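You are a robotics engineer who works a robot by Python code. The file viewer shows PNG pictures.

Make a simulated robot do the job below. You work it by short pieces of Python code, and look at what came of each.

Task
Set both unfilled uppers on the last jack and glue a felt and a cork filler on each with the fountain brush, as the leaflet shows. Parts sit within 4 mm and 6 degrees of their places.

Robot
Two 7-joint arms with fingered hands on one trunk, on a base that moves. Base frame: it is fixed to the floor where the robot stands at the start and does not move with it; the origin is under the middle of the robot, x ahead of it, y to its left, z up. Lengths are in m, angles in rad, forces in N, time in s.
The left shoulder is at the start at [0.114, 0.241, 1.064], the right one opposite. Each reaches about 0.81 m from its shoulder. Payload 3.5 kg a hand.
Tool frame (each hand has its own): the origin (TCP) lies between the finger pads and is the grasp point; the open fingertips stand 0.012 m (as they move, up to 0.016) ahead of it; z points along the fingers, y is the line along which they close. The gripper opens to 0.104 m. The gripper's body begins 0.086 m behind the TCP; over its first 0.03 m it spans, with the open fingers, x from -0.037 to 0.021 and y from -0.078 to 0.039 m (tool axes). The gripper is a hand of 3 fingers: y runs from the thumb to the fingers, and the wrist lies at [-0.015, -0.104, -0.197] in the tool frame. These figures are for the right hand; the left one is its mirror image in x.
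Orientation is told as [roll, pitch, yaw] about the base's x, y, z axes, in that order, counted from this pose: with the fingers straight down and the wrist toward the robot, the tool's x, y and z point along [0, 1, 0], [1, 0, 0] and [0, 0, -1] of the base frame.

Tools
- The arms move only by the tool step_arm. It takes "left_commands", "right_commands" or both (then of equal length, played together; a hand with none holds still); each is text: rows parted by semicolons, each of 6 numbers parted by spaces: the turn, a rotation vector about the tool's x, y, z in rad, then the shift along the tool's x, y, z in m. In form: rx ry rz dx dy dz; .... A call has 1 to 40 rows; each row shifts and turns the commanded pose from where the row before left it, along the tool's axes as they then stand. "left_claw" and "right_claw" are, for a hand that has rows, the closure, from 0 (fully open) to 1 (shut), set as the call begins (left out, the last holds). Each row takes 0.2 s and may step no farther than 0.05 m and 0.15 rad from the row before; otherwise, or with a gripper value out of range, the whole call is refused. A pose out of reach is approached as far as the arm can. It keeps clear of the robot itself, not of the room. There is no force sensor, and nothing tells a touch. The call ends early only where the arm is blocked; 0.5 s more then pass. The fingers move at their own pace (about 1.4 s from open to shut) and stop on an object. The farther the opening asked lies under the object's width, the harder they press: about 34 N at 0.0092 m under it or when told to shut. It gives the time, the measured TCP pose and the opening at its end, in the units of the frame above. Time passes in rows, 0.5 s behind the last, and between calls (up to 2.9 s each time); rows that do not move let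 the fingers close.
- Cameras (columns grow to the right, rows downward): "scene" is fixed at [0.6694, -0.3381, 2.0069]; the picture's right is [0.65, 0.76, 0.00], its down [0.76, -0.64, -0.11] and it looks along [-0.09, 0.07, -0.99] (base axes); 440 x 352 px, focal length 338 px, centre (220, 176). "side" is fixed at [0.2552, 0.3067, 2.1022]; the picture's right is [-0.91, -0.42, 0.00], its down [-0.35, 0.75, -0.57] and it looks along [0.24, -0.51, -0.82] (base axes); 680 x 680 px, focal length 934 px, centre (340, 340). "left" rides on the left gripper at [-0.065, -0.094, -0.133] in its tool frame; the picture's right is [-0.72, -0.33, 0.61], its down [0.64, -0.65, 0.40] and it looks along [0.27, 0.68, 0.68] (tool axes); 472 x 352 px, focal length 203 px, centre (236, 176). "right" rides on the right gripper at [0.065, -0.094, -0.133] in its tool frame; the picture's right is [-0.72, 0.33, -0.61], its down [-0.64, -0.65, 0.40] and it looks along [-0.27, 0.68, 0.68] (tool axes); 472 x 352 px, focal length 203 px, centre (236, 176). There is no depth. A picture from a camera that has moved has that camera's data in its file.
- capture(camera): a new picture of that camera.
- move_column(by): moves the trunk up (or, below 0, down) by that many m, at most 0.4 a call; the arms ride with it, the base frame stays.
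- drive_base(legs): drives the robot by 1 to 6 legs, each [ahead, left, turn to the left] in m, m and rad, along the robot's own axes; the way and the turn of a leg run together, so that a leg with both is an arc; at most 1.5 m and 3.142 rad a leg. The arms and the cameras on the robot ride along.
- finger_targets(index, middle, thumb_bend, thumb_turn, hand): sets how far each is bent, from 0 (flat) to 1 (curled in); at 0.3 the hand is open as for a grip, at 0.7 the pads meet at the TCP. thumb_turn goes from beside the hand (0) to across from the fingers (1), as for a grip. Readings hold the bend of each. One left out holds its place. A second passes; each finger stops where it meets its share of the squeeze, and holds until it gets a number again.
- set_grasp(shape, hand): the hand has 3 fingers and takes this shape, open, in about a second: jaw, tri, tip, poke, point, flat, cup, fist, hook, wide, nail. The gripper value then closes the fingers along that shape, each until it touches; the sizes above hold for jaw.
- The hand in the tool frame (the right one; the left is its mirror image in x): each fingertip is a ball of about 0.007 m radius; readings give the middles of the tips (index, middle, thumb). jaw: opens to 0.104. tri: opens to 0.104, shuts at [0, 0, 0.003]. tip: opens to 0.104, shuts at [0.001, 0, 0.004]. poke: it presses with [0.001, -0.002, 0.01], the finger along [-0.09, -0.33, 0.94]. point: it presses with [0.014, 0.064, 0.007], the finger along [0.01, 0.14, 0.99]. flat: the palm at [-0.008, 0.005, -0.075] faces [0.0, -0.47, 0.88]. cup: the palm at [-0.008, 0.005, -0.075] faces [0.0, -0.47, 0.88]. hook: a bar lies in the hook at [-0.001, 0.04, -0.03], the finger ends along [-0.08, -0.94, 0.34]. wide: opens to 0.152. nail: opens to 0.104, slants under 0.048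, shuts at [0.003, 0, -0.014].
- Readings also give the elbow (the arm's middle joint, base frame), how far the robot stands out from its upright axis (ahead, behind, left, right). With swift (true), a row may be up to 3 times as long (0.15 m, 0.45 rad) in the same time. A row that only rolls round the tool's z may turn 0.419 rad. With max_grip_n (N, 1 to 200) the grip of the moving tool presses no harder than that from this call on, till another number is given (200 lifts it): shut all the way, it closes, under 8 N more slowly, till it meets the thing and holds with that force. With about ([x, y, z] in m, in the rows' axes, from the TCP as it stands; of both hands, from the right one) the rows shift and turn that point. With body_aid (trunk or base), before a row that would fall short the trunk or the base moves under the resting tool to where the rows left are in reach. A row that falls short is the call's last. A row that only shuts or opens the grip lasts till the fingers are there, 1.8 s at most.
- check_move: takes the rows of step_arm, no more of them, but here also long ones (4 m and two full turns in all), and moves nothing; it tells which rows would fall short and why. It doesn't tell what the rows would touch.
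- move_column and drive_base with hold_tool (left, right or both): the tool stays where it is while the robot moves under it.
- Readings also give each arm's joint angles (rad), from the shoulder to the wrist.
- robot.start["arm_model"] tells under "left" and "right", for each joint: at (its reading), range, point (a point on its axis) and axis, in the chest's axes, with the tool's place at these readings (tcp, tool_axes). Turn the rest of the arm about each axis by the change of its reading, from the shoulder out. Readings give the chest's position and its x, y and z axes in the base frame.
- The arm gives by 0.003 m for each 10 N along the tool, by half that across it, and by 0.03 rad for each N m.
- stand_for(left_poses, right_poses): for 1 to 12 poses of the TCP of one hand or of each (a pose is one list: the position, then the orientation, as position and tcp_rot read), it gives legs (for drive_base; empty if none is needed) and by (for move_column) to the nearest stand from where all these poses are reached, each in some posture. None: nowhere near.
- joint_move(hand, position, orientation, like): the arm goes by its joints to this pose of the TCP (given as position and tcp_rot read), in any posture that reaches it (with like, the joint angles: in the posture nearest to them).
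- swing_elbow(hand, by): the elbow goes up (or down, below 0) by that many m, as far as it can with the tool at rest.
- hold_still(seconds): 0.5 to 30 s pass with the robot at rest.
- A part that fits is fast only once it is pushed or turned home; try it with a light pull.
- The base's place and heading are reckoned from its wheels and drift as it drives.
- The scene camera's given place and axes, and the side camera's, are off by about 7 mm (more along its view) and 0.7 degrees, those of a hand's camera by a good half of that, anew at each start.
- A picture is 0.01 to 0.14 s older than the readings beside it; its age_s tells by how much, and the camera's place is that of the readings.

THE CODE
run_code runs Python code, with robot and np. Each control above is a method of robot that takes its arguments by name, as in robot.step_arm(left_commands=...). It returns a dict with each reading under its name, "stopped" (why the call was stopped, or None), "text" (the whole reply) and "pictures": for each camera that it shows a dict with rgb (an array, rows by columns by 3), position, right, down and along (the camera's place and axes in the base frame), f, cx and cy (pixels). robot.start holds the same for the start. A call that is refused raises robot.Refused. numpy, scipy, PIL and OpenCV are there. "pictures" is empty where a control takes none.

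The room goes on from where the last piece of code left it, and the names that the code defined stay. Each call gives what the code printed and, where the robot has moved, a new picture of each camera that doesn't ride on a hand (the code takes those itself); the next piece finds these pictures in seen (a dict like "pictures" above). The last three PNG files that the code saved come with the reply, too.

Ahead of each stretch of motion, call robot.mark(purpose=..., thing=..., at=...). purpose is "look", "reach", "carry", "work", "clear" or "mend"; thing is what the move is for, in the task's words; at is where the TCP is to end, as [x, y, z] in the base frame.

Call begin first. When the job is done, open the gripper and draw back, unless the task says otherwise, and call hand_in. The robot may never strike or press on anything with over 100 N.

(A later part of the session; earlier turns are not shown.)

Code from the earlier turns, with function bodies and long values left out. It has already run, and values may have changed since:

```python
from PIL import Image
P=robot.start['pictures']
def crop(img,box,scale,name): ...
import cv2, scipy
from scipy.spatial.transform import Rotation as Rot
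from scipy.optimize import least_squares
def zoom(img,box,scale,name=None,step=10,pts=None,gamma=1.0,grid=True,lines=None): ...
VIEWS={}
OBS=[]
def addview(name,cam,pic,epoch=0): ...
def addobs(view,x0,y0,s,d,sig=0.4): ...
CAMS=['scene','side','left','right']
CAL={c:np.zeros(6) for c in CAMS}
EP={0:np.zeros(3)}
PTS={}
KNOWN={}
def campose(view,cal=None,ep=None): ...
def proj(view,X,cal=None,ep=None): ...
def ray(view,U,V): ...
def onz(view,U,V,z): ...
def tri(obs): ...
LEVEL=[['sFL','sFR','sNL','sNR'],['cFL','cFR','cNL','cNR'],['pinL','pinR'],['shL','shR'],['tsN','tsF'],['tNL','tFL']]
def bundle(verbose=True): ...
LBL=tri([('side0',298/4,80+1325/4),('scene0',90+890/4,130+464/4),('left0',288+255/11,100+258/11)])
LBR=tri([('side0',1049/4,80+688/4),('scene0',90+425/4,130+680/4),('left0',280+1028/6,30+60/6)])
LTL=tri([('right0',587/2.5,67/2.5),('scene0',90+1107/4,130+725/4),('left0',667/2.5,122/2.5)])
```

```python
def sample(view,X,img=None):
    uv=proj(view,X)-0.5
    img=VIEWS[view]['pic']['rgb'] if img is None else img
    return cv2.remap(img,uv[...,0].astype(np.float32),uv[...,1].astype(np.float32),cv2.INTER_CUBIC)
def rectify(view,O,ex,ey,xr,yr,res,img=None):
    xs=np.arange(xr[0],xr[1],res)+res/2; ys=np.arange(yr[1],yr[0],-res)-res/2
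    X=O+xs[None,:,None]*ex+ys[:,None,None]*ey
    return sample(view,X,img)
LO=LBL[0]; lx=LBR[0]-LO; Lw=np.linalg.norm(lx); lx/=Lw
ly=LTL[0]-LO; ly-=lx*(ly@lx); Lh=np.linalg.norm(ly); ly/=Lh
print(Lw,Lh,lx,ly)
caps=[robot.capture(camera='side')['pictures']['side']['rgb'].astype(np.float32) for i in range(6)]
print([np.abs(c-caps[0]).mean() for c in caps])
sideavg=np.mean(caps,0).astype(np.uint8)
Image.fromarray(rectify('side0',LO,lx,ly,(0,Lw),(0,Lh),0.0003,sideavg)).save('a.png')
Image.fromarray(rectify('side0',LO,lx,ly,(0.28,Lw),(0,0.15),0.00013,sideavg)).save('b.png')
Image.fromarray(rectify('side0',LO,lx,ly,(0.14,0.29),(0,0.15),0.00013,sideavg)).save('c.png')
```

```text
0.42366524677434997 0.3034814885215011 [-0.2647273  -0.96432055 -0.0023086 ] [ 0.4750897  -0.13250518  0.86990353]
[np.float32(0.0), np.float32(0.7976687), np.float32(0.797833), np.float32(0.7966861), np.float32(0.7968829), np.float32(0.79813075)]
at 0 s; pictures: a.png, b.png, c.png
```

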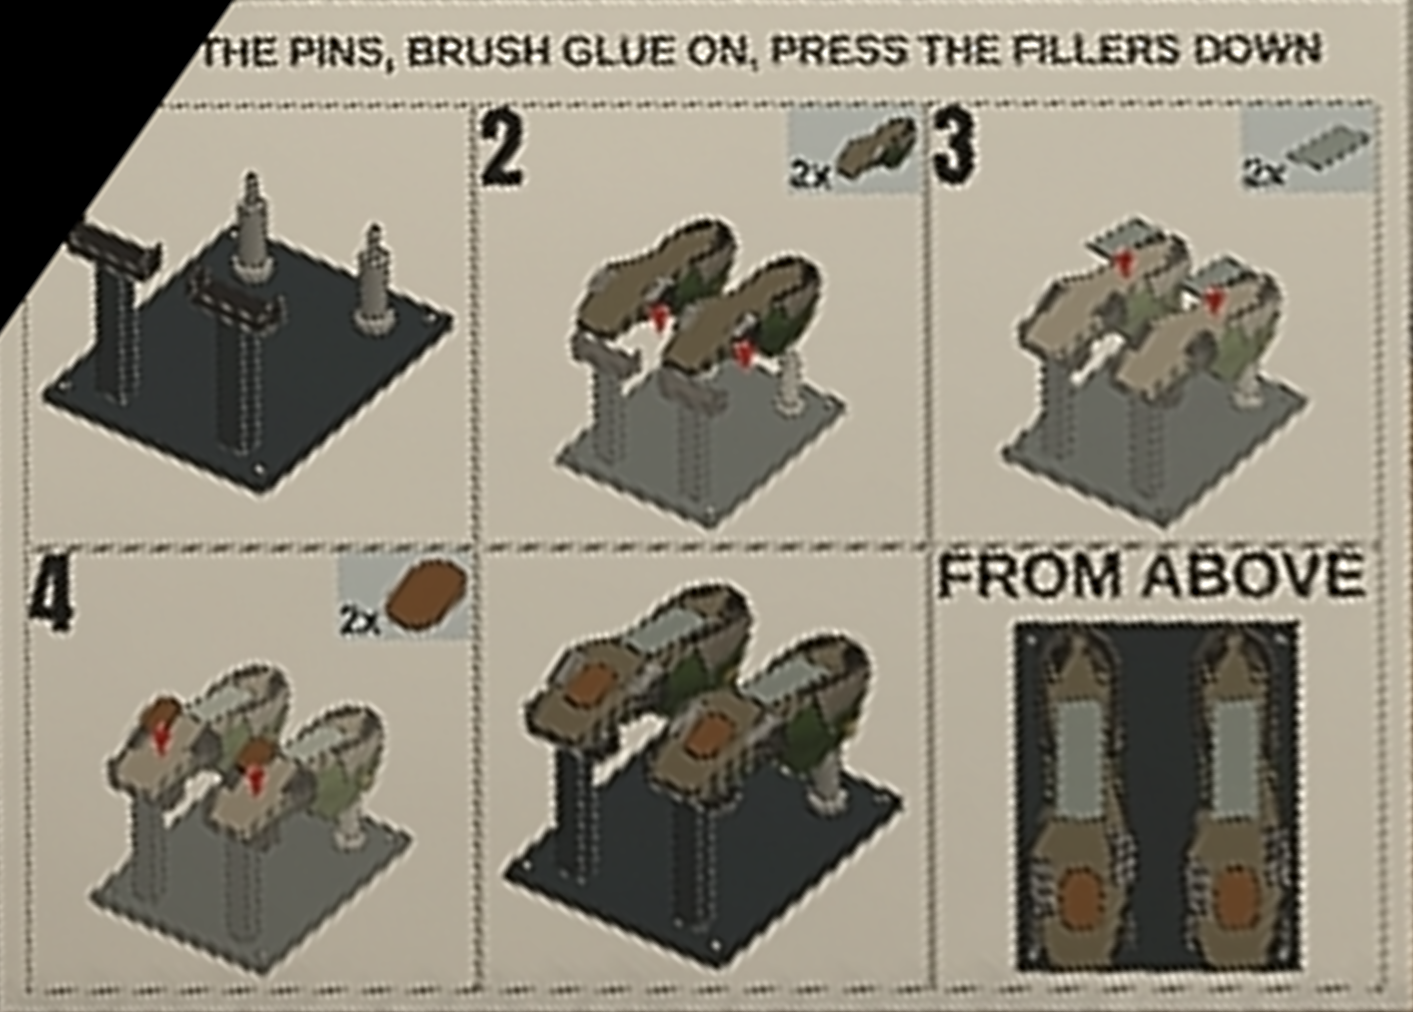

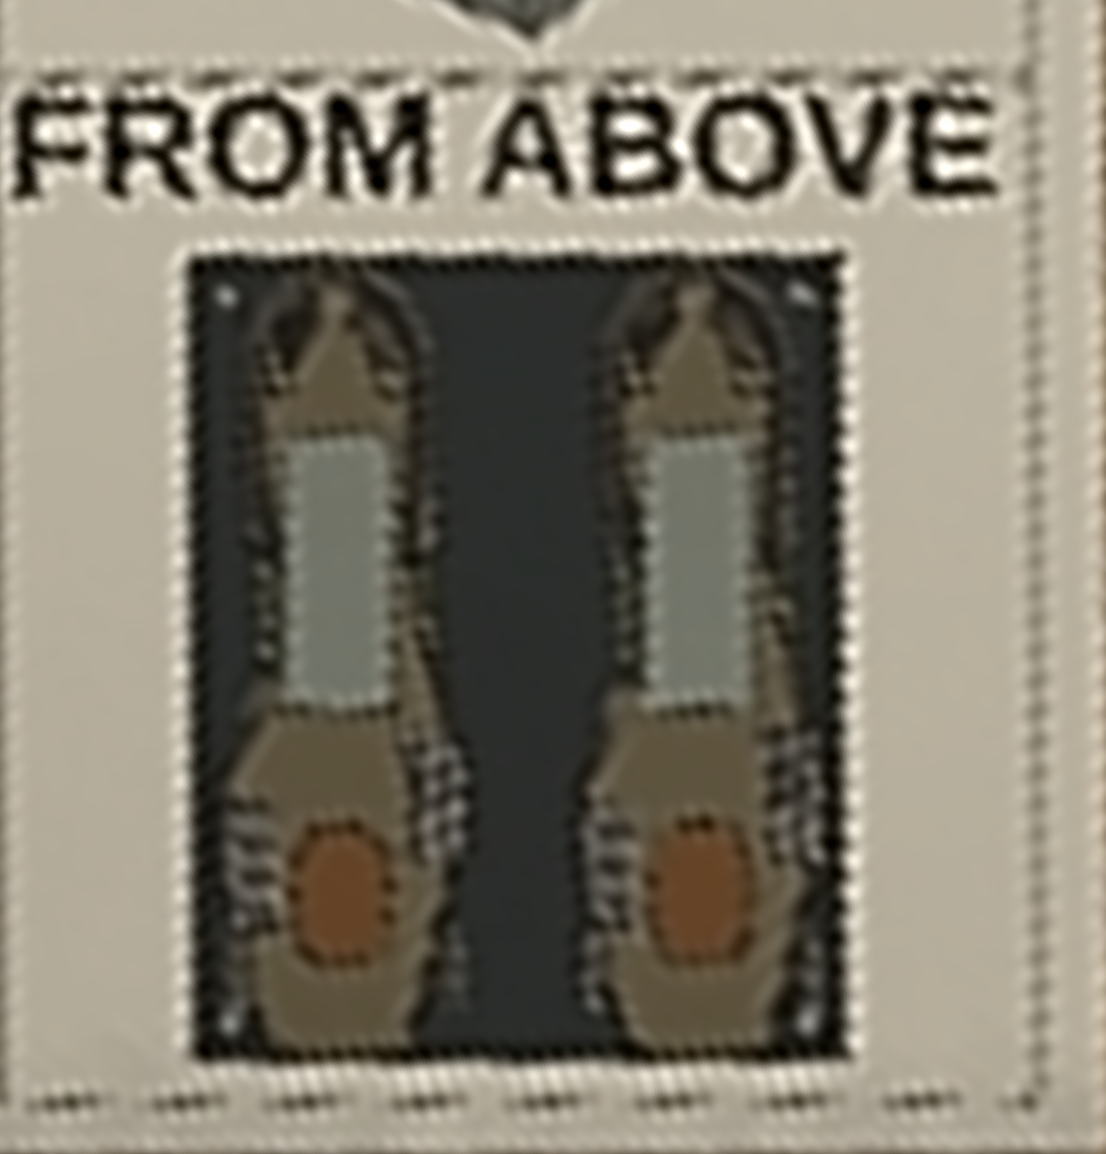

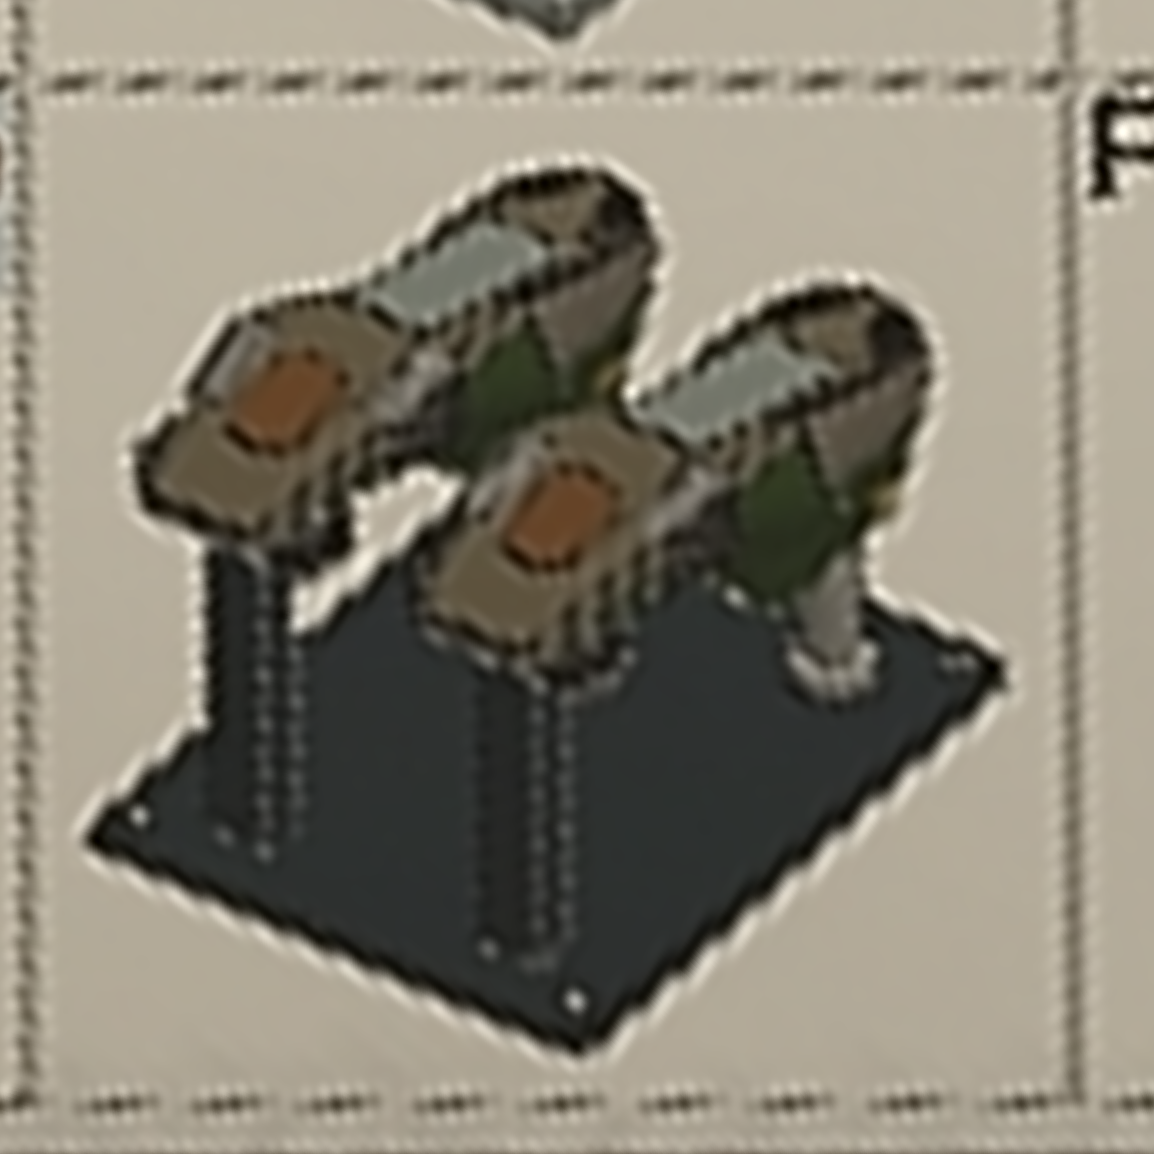

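```python
def plateframe():
    c=np.mean([PTS[k] for k in('sFL','sFR','sNL','sNR')],0)
    u=(PTS['sFL']+PTS['sFR']-PTS['sNL']-PTS['sNR']); v=(PTS['sFL']-PTS['sFR']+PTS['sNL']-PTS['sNR'])
    a=(np.arctan2(u[1],u[0])+np.arctan2(v[1],v[0])-np.pi/2)/2
    return np.array([c[0],c[1],0]),Rot.from_euler('z',a).as_matrix(),a
JO,JR,JA=plateframe(); print(JO,np.degrees(JA))
toJ=lambda X:(np.asarray(X)-JO)@JR
frJ=lambda x:JO+np.asarray(x)@JR.T
for k in PTS: print(k,np.round(toJ(PTS[k]),4))
# toe rest lips
print('lipL',[np.round(toJ(tri(o)[0]),4) for o in [
 [('side0',190+668/6,255+711/6),('left0',280+921/6,30+503/6),('scene0',100+942/8+1,170+145/8)],
 [('side0',190+735/6,255+757/6),('left0',280+968/6,30+545/6),('scene0',100+927/8,170+88/8)]]])
zoom(P['side']['rgb'],(250,175,405,235),9,'a.png',gamma=0.8)
zoom(P['scene']['rgb'],(110,282,195,345),14,'b.png',gamma=0.8)
zoom(sideavg,(290,280,410,400),10,'c.png',gamma=0.55)
```

```text
[ 0.66609528 -0.42072958  0.        ] -14.600537652133726
cFL [0.1311 0.1054 0.8543]
cFR [ 0.1321 -0.1047  0.8544]
cNL [-0.1309  0.1049  0.8543]
cNR [-0.1304 -0.1046  0.8544]
fA1 [-0.1033 -0.2246  0.8559]
fA2 [-0.1003 -0.1923  0.853 ]
fA3 [-0.0108 -0.198   0.8721]
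fA4 [-0.0137 -0.2344  0.8714]
fB1 [-0.121  -0.3005  0.8633]
fB2 [-0.1213 -0.2661  0.8625]
fB3 [-0.0292 -0.2655  0.8625]
fB4 [-0.0292 -0.3006  0.864 ]
pinL [0.0891 0.06   0.9549]
pinR [ 0.0894 -0.0568  0.9549]
sFL [0.1182 0.0943 0.8594]
sFR [ 0.1181 -0.0947  0.8594]
sNL [-0.1184  0.094   0.8594]
sNR [-0.1178 -0.0937  0.8594]
shL [0.0895 0.06   0.9236]
shR [ 0.0901 -0.0569  0.9236]
tFL [ 0.0857 -0.1848  0.8503]
tNL [-0.135  -0.1846  0.8503]
tab [-0.1663  0.3824  0.8435]
tsF [ 0.0747 -0.255   0.8552]
tsN [-0.1233 -0.2552  0.8552]
u1h [0.1024 0.222  0.9478]
u1pLh [-0.0492  0.244   0.9101]
u1pLt [-0.0821  0.2421  0.8874]
u1pRh [-0.0253  0.2012  0.9178]
u1pRt [-0.0625  0.1962  0.8987]
u1tL [-0.1048  0.2374  0.8616]
u1tR [-0.1053  0.2069  0.8596]
u2h [0.1021 0.3281 0.9471]
u2pLh [-0.0492  0.3499  0.91  ]
u2pLt [-0.0819  0.3481  0.8861]
u2pRh [-0.0255  0.3083  0.9172]
u2pRt [-0.0624  0.3032  0.8965]
u2tL [-0.1045  0.3427  0.8626]
u2tR [-0.1061  0.3135  0.8607]
lipL [array([-0.0897,  0.0958,  1.0123]), array([-0.1116,  0.097 ,  1.0154])]
at 0 s; pictures: a.png, b.png, c.png
```

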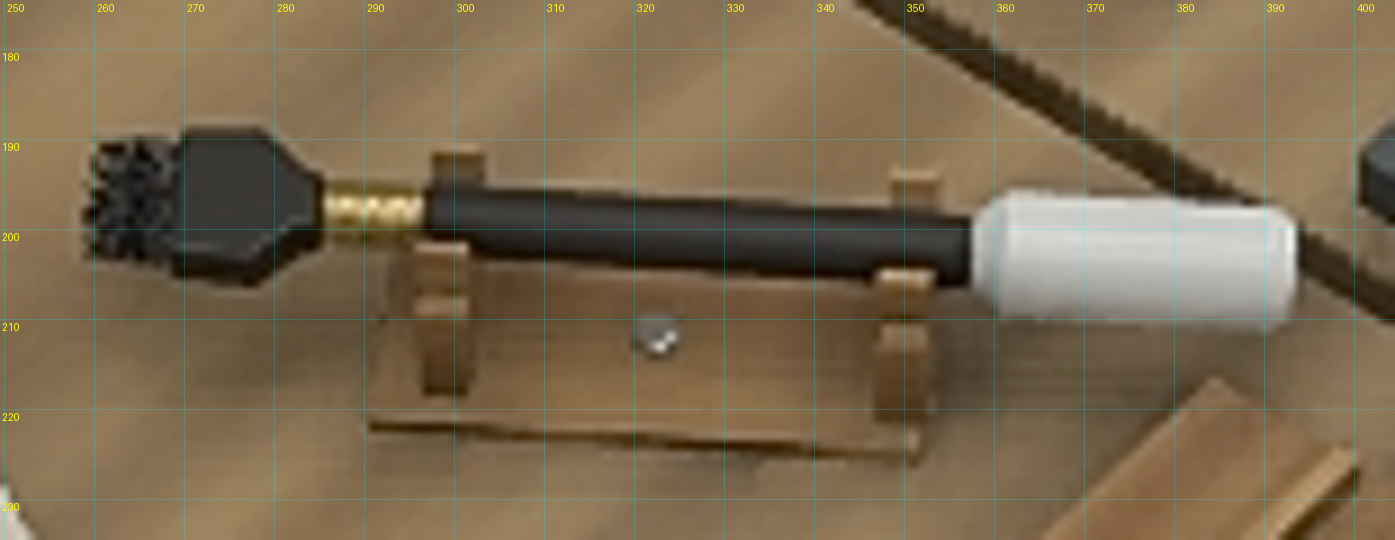

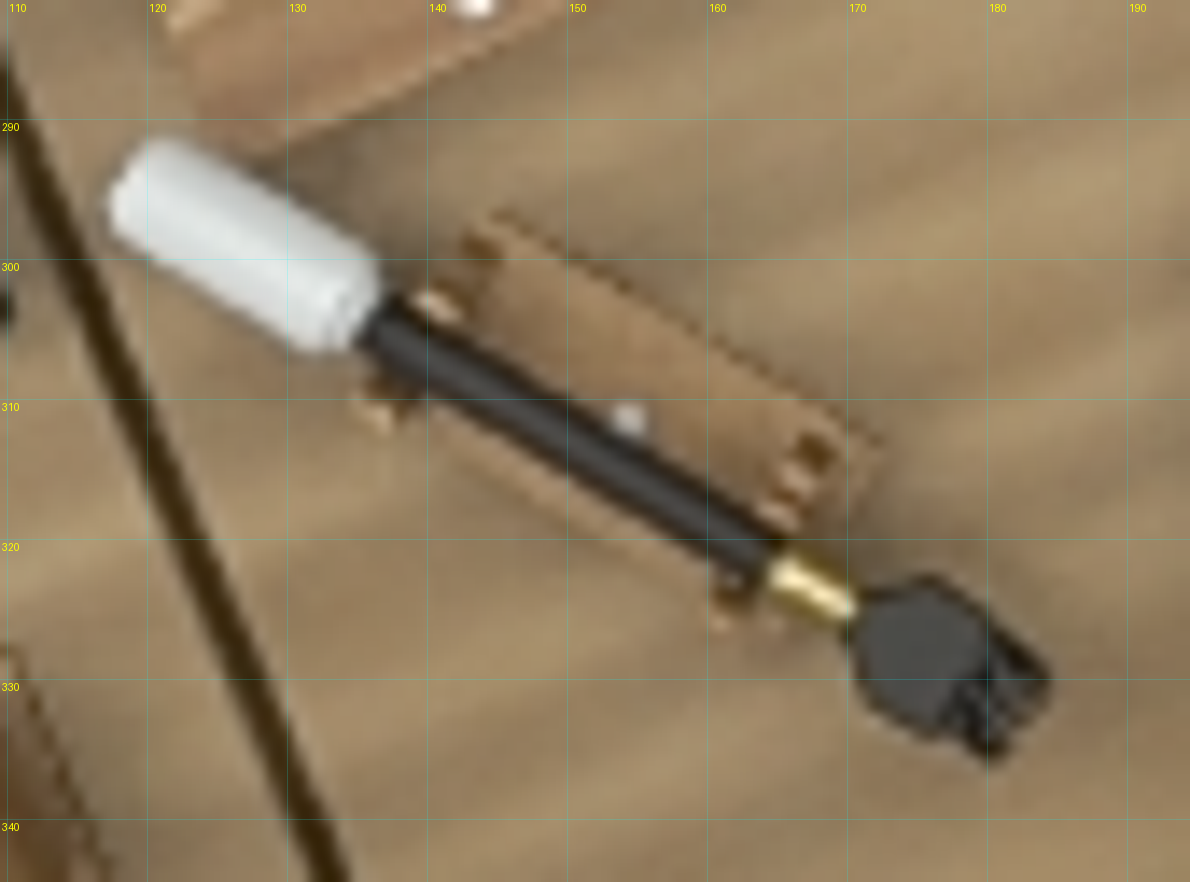

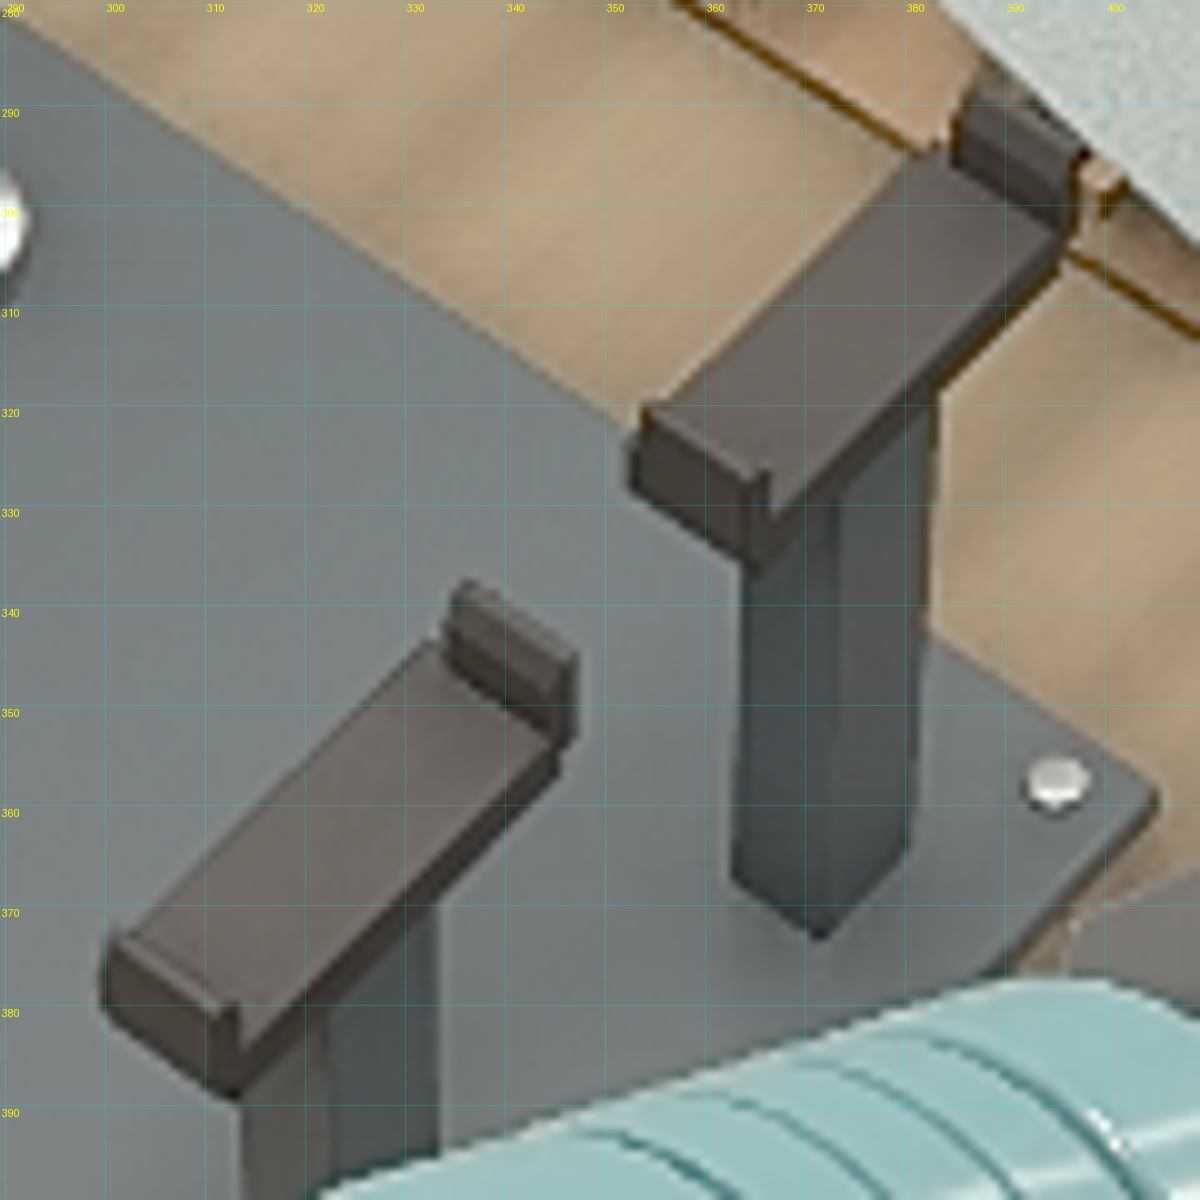

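```python
def T2(s,c):
    X,r=tri([('side0',250+s[0]/9,175+s[1]/9),('scene0',110+c[0]/14,282+c[1]/14)]); return np.round(toJ(X),4),r
print('brass/black',T2((425,218),(778,570)))
print('brass/head',T2((324,212),(855,608)))
print('black/white',T2((972,252),(372,318)))
print('end',T2((1296,266),(130,172)))
print('tip',T2((88,203),(1024,722)))
print('screw',T2((656,333),(629,418)))
print('base corner',T2((369,423),(882,440)),T2((919,455),(497,210)))
print('post',T2((443,247),(775,515)),T2((906,276),(437,302)))
# toe rest
def T3(l):
    X,r=tri(l); return np.round(toJ(X),4),r
print('rest',T3([('side0',290+430/10,280+640/10),('scene0',100+778/8,170+240/8)]))
for nm,(X,Y) in dict(a=(430,640),b=(560,748),c=(243,1048),d=(775,517),e=(1066,232),f=(930,148)).items():
    print(nm,[np.round(toJ(onz('side0',290+X/10,280+Y/10,z)),4) for z in (1.0,1.004)])
AM=robot.start['arm_model']
def fk(hand,q,full=False):
    m=AM[hand]; R=np.eye(3); t=np.zeros(3); pts=[];axs=[]
    for i in range(7):
        p=np.array(m['point'][i]); a=np.array(m['axis'][i]); a=a/np.linalg.norm(a)
        pts.append(R@p+t); axs.append(R@a)
        Ri=Rot.from_rotvec(a*(q[i]-m['at'][i])).as_matrix()
        t=R@(p-Ri@p)+t; R=R@Ri
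    Rt=np.array(m['tool_axes']).T
    if full: return R@np.array(m['tcp'])+t,R@Rt,np.array(pts),np.array(axs)
    return R@np.array(m['tcp'])+t,R@Rt
R0=np.array([[0,1,0],[1,0,0],[0,0,-1]],float).T
def Rof(rpy): return Rot.from_euler('xyz',rpy).as_matrix()@R0
def rpyof(R): return Rot.from_matrix(R@R0.T).as_euler('xyz')
S=robot.start
C=np.array(S['chest axes']).T; cp=np.array(S['chest position'])
for h in('left','right'):
    p,R,pts,ax=fk(h,S[h+'_joint angles'],True); print(h,cp+C@p,np.round(C@R,3)); print(np.round(cp+pts@C.T,3))
    print(np.linalg.norm(np.diff(pts,axis=0),axis=1))
    print('in tool',np.round((pts-p)@R,3), np.round(ax@R,2))
```

```text
brass/black (array([ 0.2171, -0.237 ,  0.8816]), array([-0.15,  0.02, -0.26, -0.08]))
brass/head (array([ 0.2316, -0.2235,  0.8844]), array([-0.11,  0.02, -0.19, -0.06]))
black/white (array([ 0.1272, -0.2977,  0.8835]), array([-0.13,  0.03, -0.22, -0.07]))
end (array([ 0.0743, -0.3335,  0.8864]), array([-0.02,  0.01, -0.03, -0.01]))
tip (array([ 0.2726, -0.1995,  0.8788]), array([ 0.13, -0.01,  0.22,  0.07]))
screw (array([ 0.1776, -0.2609,  0.856 ]), array([ 0.05, -0.01,  0.09,  0.03]))
base corner (array([ 0.2089, -0.21  ,  0.8506]), array([ 0.23, -0.03,  0.41,  0.13])) (array([ 0.1209, -0.2737,  0.8491]), array([-0.32,  0.07, -0.57, -0.18]))
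post (array([ 0.2057, -0.2302,  0.8867]), array([ 0.08, -0.01,  0.13,  0.04])) (array([ 0.1299, -0.2807,  0.8889]), array([-0.04,  0.01, -0.08, -0.02]))
rest (array([-0.0861,  0.0236,  0.9999]), array([-0.27,  0.05, -0.54, -0.17]))
a [array([-0.0863,  0.0233,  1.    ]), array([-0.0881,  0.0254,  1.004 ])]
b [array([-0.1126,  0.0257,  1.    ]), array([-0.1143,  0.0278,  1.004 ])]
c [array([-0.1107,  0.0927,  1.    ]), array([-0.1125,  0.0946,  1.004 ])]
d [array([-0.1108, -0.0252,  1.    ]), array([-0.1125, -0.0229,  1.004 ])]
e [array([-0.1114, -0.093 ,  1.    ]), array([-0.1131, -0.0904,  1.004 ])]
f [array([-0.0863, -0.0924,  1.    ]), array([-0.088 , -0.0899,  1.004 ])]
left [ 0.47302907 -0.0028949   1.33542256] [[-0.     1.    -0.002]
 [ 1.     0.     0.002]
 [ 0.002 -0.002 -1.   ]]
[[0.114 0.174 1.065]
 [0.114 0.241 1.065]
 [0.162 0.22  1.138]
 [0.262 0.145 1.311]
 [0.309 0.117 1.387]
 [0.369 0.012 1.533]
 [0.402 0.012 1.489]]
[0.067      0.09046242 0.21308789 0.09355881 0.18935881 0.05500909]
in tool [[ 0.177 -0.359  0.271]
 [ 0.244 -0.359  0.272]
 [ 0.222 -0.31   0.198]
 [ 0.148 -0.211  0.025]
 [ 0.12  -0.164 -0.051]
 [ 0.015 -0.104 -0.197]
 [ 0.015 -0.071 -0.153]] [[-1.   -0.   -0.  ]
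 [ 0.   -0.84 -0.55]
 [ 0.23 -0.53  0.81]
 [-0.41  0.7   0.58]
 [ 0.55 -0.32  0.77]
 [-0.79 -0.49  0.37]
 [-0.   -0.6  -0.8 ]]
right [ 0.37049319 -0.42909125  1.24844954] [[-0.002  1.     0.001]
 [ 1.     0.002 -0.001]
 [-0.001  0.001 -1.   ]]
[[ 0.114 -0.173  1.065]
 [ 0.114 -0.24   1.065]
 [ 0.093 -0.312  1.116]
 [ 0.066 -0.474  1.252]
 [ 0.125 -0.48   1.324]
 [ 0.266 -0.444  1.446]
 [ 0.299 -0.444  1.402]]
[0.067      0.09050862 0.21303589 0.09360048 0.18929398 0.05502672]
in tool [[ 0.257 -0.257  0.183]
 [ 0.19  -0.257  0.183]
 [ 0.118 -0.278  0.132]
 [-0.044 -0.305 -0.004]
 [-0.05  -0.246 -0.076]
 [-0.015 -0.104 -0.197]
 [-0.015 -0.071 -0.153]] [[-1.   -0.    0.  ]
 [ 0.   -0.92  0.38]
 [-0.8  -0.23 -0.56]
 [ 0.57 -0.61 -0.55]
 [ 0.19  0.75 -0.64]
 [-0.98  0.15 -0.11]
 [-0.    0.6   0.8 ]]
at 0 s; pictures: none, as the robot has not moved
```

```python
def ik(hand,p,R,q0,w=0.0,it=60):
    m=AM[hand]; lo,hi=np.array(m['range']).T; q=np.array(q0,float)
    for k in range(it):
        pp,RR,pts,ax=fk(hand,q,True)
        e=np.concatenate([p-pp,0.3*Rot.from_matrix(R@RR.T).as_rotvec()])
        J=np.vstack([np.cross(ax,pp-pts).T,0.3*ax.T])
        Jp=J.T@np.linalg.inv(J@J.T+1e-4*np.eye(6))
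        dq=Jp@e
        if w:
            g=-w*((q-(lo+hi)/2)/((hi-lo)/2))**5
            if k<it-10: dq+=(np.eye(7)-Jp@J)@g
        n=np.abs(dq).max(); q=np.clip(q+dq*min(1,0.3/n),lo,hi)
        if not w and np.linalg.norm(e)<2e-4: break
    return q,np.linalg.norm(e),min((q-lo).min(),(hi-q).min())
def RJ(yaw,lean_u=0,lean_v=0):
    "tool axes in J frame: yaw (deg), fingers tipped toward +u by lean_u, toward +v by lean_v"
    return Rot.from_euler('x',np.radians(lean_v)).as_matrix()@Rot.from_euler('y',-np.radians(lean_u)).as_matrix()@Rof([0,0,np.radians(yaw)])
Rb=Rot.from_euler('z',np.radians(34)).as_matrix()
poses={'left':[([0.0,0.222,0.905],RJ(-90,30)),([0.0,0.328,0.905],RJ(-90,30)),([0.0,0.059,1.0],RJ(-90,3)),([0.0,-0.058,1.0],RJ(-90,3)),([0.0,-0.058,1.06],RJ(-90,3))],
 'right':[([0.165,-0.272,0.885],Rb@RJ(90,20)),([-0.07,-0.283,0.863],RJ(90,0)),([-0.06,-0.21,0.863],RJ(90,12)),([0.03,-0.22,0.863],RJ(90,0)),([0.03,0.059,1.02],RJ(90,-15)),([0.03,-0.059,1.02],RJ(90,-15)),([-0.077,0.059,1.035],RJ(90,5)),([-0.077,-0.059,1.035],RJ(90,5)),([-0.13,0.059,1.1],RJ(90,-25)),([0.0,-0.059,1.08],RJ(90,-25))]}
bp=lambda h:[list(frJ(p))+list(rpyof(JR@R)) for p,R in poses[h]]
try: print(robot.stand_for(left_poses=bp('left'),right_poses=bp('right')))
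except Exception as e: print(e)
seeds={'left':[[0.8,0.8,0,1.3,0,-0.5,0],[1.2,1.2,-0.5,1.3,-1,-0.8,0],[1,0.5,-0.5,1.3,1,1,0]],'right':[[0.8,0.8,0,1.3,0,-0.5,0],[1.2,1.2,0.5,1.3,1,-0.8,0],[1,0.5,0.5,1.3,-1,1,0]]}
def evalstand(su,sv,dz,lean,cx,yaw=0,verbose=False):
    Rz=Rot.from_euler('z',np.radians(yaw)).as_matrix()
    Cc=Rz@Rot.from_euler('y',lean).as_matrix(); c=np.array([su,sv,0])+Rz@np.array([cx,0,1.0704+dz]); out=[]
    for h in poses:
        for p,R in poses[h]:
            best=None
            for s in seeds[h][:2]:
                q,e,mg=ik(h,(np.array(p)-c)@Cc,Cc.T@R,s,0.3,40)
                sc=mg if e<2e-3 else -e
                if best is None or sc>best[0]: best=(sc,q)
            out.append(best[0])
            if verbose: print(h,p,np.round(best[1],2),round(best[0],2))
    return np.round(out,2)
for su in(-0.5,-0.44):
  for dz,lean,cx in((0,0.265,0.095),(0.15,0.15,0.06),(0.3,0.05,0.03)):
    print(su,dz,evalstand(su,0.0,dz,lean,cx))
```

```text
{'stopped': None, 'text': 'legs: [[0.225, -0.375, 0.0]]\nby: 0.1', 'legs': [[0.225, -0.375, 0.0]], 'by': 0.1, 'pictures': {}}
-0.5 0 [0.3  0.33 0.59 0.63 0.58 0.16 0.51 0.29 0.56 0.44 0.37 0.67 0.49 0.49
 0.23]
-0.5 0.15 [ 0.55  0.73  0.71  0.62  0.62 -0.05  0.74  0.58  0.69  0.41  0.49  0.65
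  0.46  0.62  0.37]
-0.5 0.3 [ 1.06  0.98  0.8   0.5   0.54 -0.12  0.84  1.13 -0.01 -0.02  0.48  0.66
  0.7   0.62  0.42]
-0.44 0 [0.08 0.29 0.52 0.68 0.62 0.33 0.29 0.06 0.59 0.53 0.45 0.49 0.28 0.56
 0.33]
-0.44 0.15 [0.32 0.51 0.56 0.7  0.69 0.4  0.56 0.35 0.75 0.57 0.57 0.43 0.22 0.61
 0.46]
-0.44 0.3 [ 0.81  0.99  0.87  0.61  0.64 -0.07  0.62  0.89  0.86  0.42  0.65  0.65
  0.45  0.69  0.53]
at 0 s; pictures: scene, side
```

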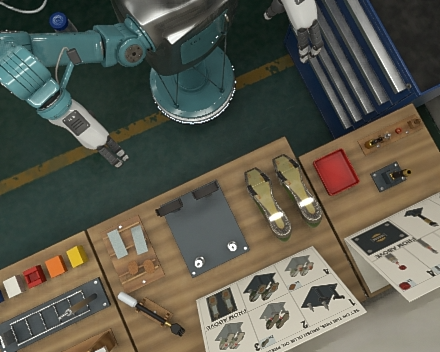

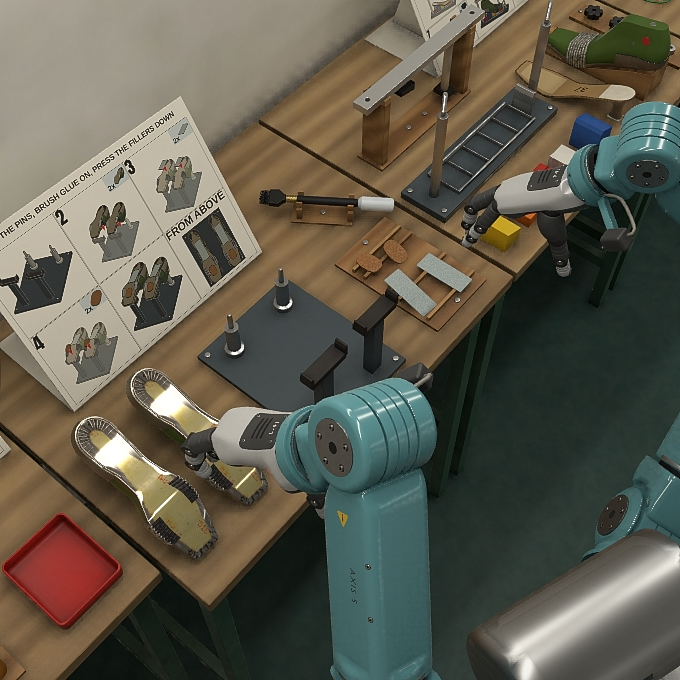

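```python
def show(r,keys=None):
    print('stopped',r['stopped'],'t',r['time'])
    for h in('left','right'):
        print(h,r[h+'_position'],r[h+'_tcp_rot'],'open',r[h+'_opening'],'q',r[h+'_joint angles'],'J',np.round(toJ(r[h+'_position']),4))
    print(r['robot x, y, heading'],r['chest position'],r['chest axes'][0],r['trunk travel left (down, up)'])
robot.mark(purpose='reach',thing='the unfilled uppers and the last jack',at=[0.65,-0.44,1.48])
r=robot.move_column(by=0.15); show(r)
r=robot.drive_base(legs=[[0.245,-0.305,float(JA)+0.003]]); show(r); LAST=r
print(toJ(r['robot x, y, heading'][:2]+[0]))
```

```text
stopped None t 2.3
left [0.3949, -0.002, 1.5294] [-0.003, -0.121, 0.001] open 0.1034 q [2.794, -0.316, -0.899, 0.229, 1.087, -2.004, 0.55] J [-0.368   0.3368  1.5294]
right [0.3718, -0.4293, 1.397] [0.001, -0.003, 0.001] open 0.1035 q [0.272, 2.206, 0.532, 1.438, 2.124, -1.59, 0.194] J [-0.2826 -0.0825  1.397 ]
[-0.0027, 0.0, -0.003] [0.0427, -0.0005, 1.2182] [0.993, 0.0001, -0.1177] [-0.314, 0.44]
stopped None t 5.1
left [0.5864, -0.4415, 1.5292] [-0.002, -0.122, -0.253] open 0.1034 q [2.794, -0.316, -0.899, 0.229, 1.087, -2.004, 0.55] J [-0.0719 -0.0402  1.5292]
right [0.4572, -0.8481, 1.3961] [0.0, -0.001, -0.25] open 0.1035 q [0.271, 2.21, 0.532, 1.433, 2.126, -1.592, 0.19] J [-0.0944 -0.4662  1.3961]
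[0.204, -0.3376, -0.251] [0.2453, -0.3486, 1.2186] [0.9615, -0.2486, -0.1175] [-0.313, 0.441]
[-0.46812793 -0.0360392   0.        ]
at 5 s; pictures: scene, side
```

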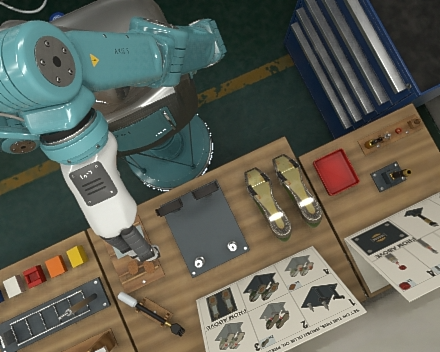

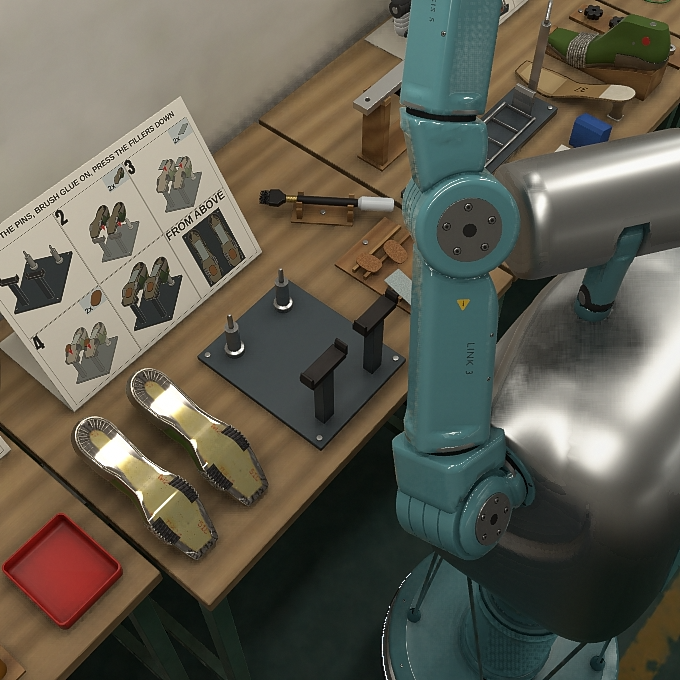

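```python
def cap(cam,name,ep=1):
    p=robot.capture(camera=cam)['pictures'][cam]; addview(name,cam,p,ep if cam in('left','right') else 0); return p['rgb']
def V(n): return VIEWS[n]['pic']['rgb']
cap('left','left1'); cap('right','right1'); cap('side','side1')
zoom(V('left1'),(0,0,472,352),3,'a.png',step=20)
zoom(V('right1'),(0,0,472,352),3,'b.png',step=20)
zoom(V('side1'),(115,355,345,520),6,'c.png')
```

```text
at 5 s; pictures: a.png, b.png, c.png
```

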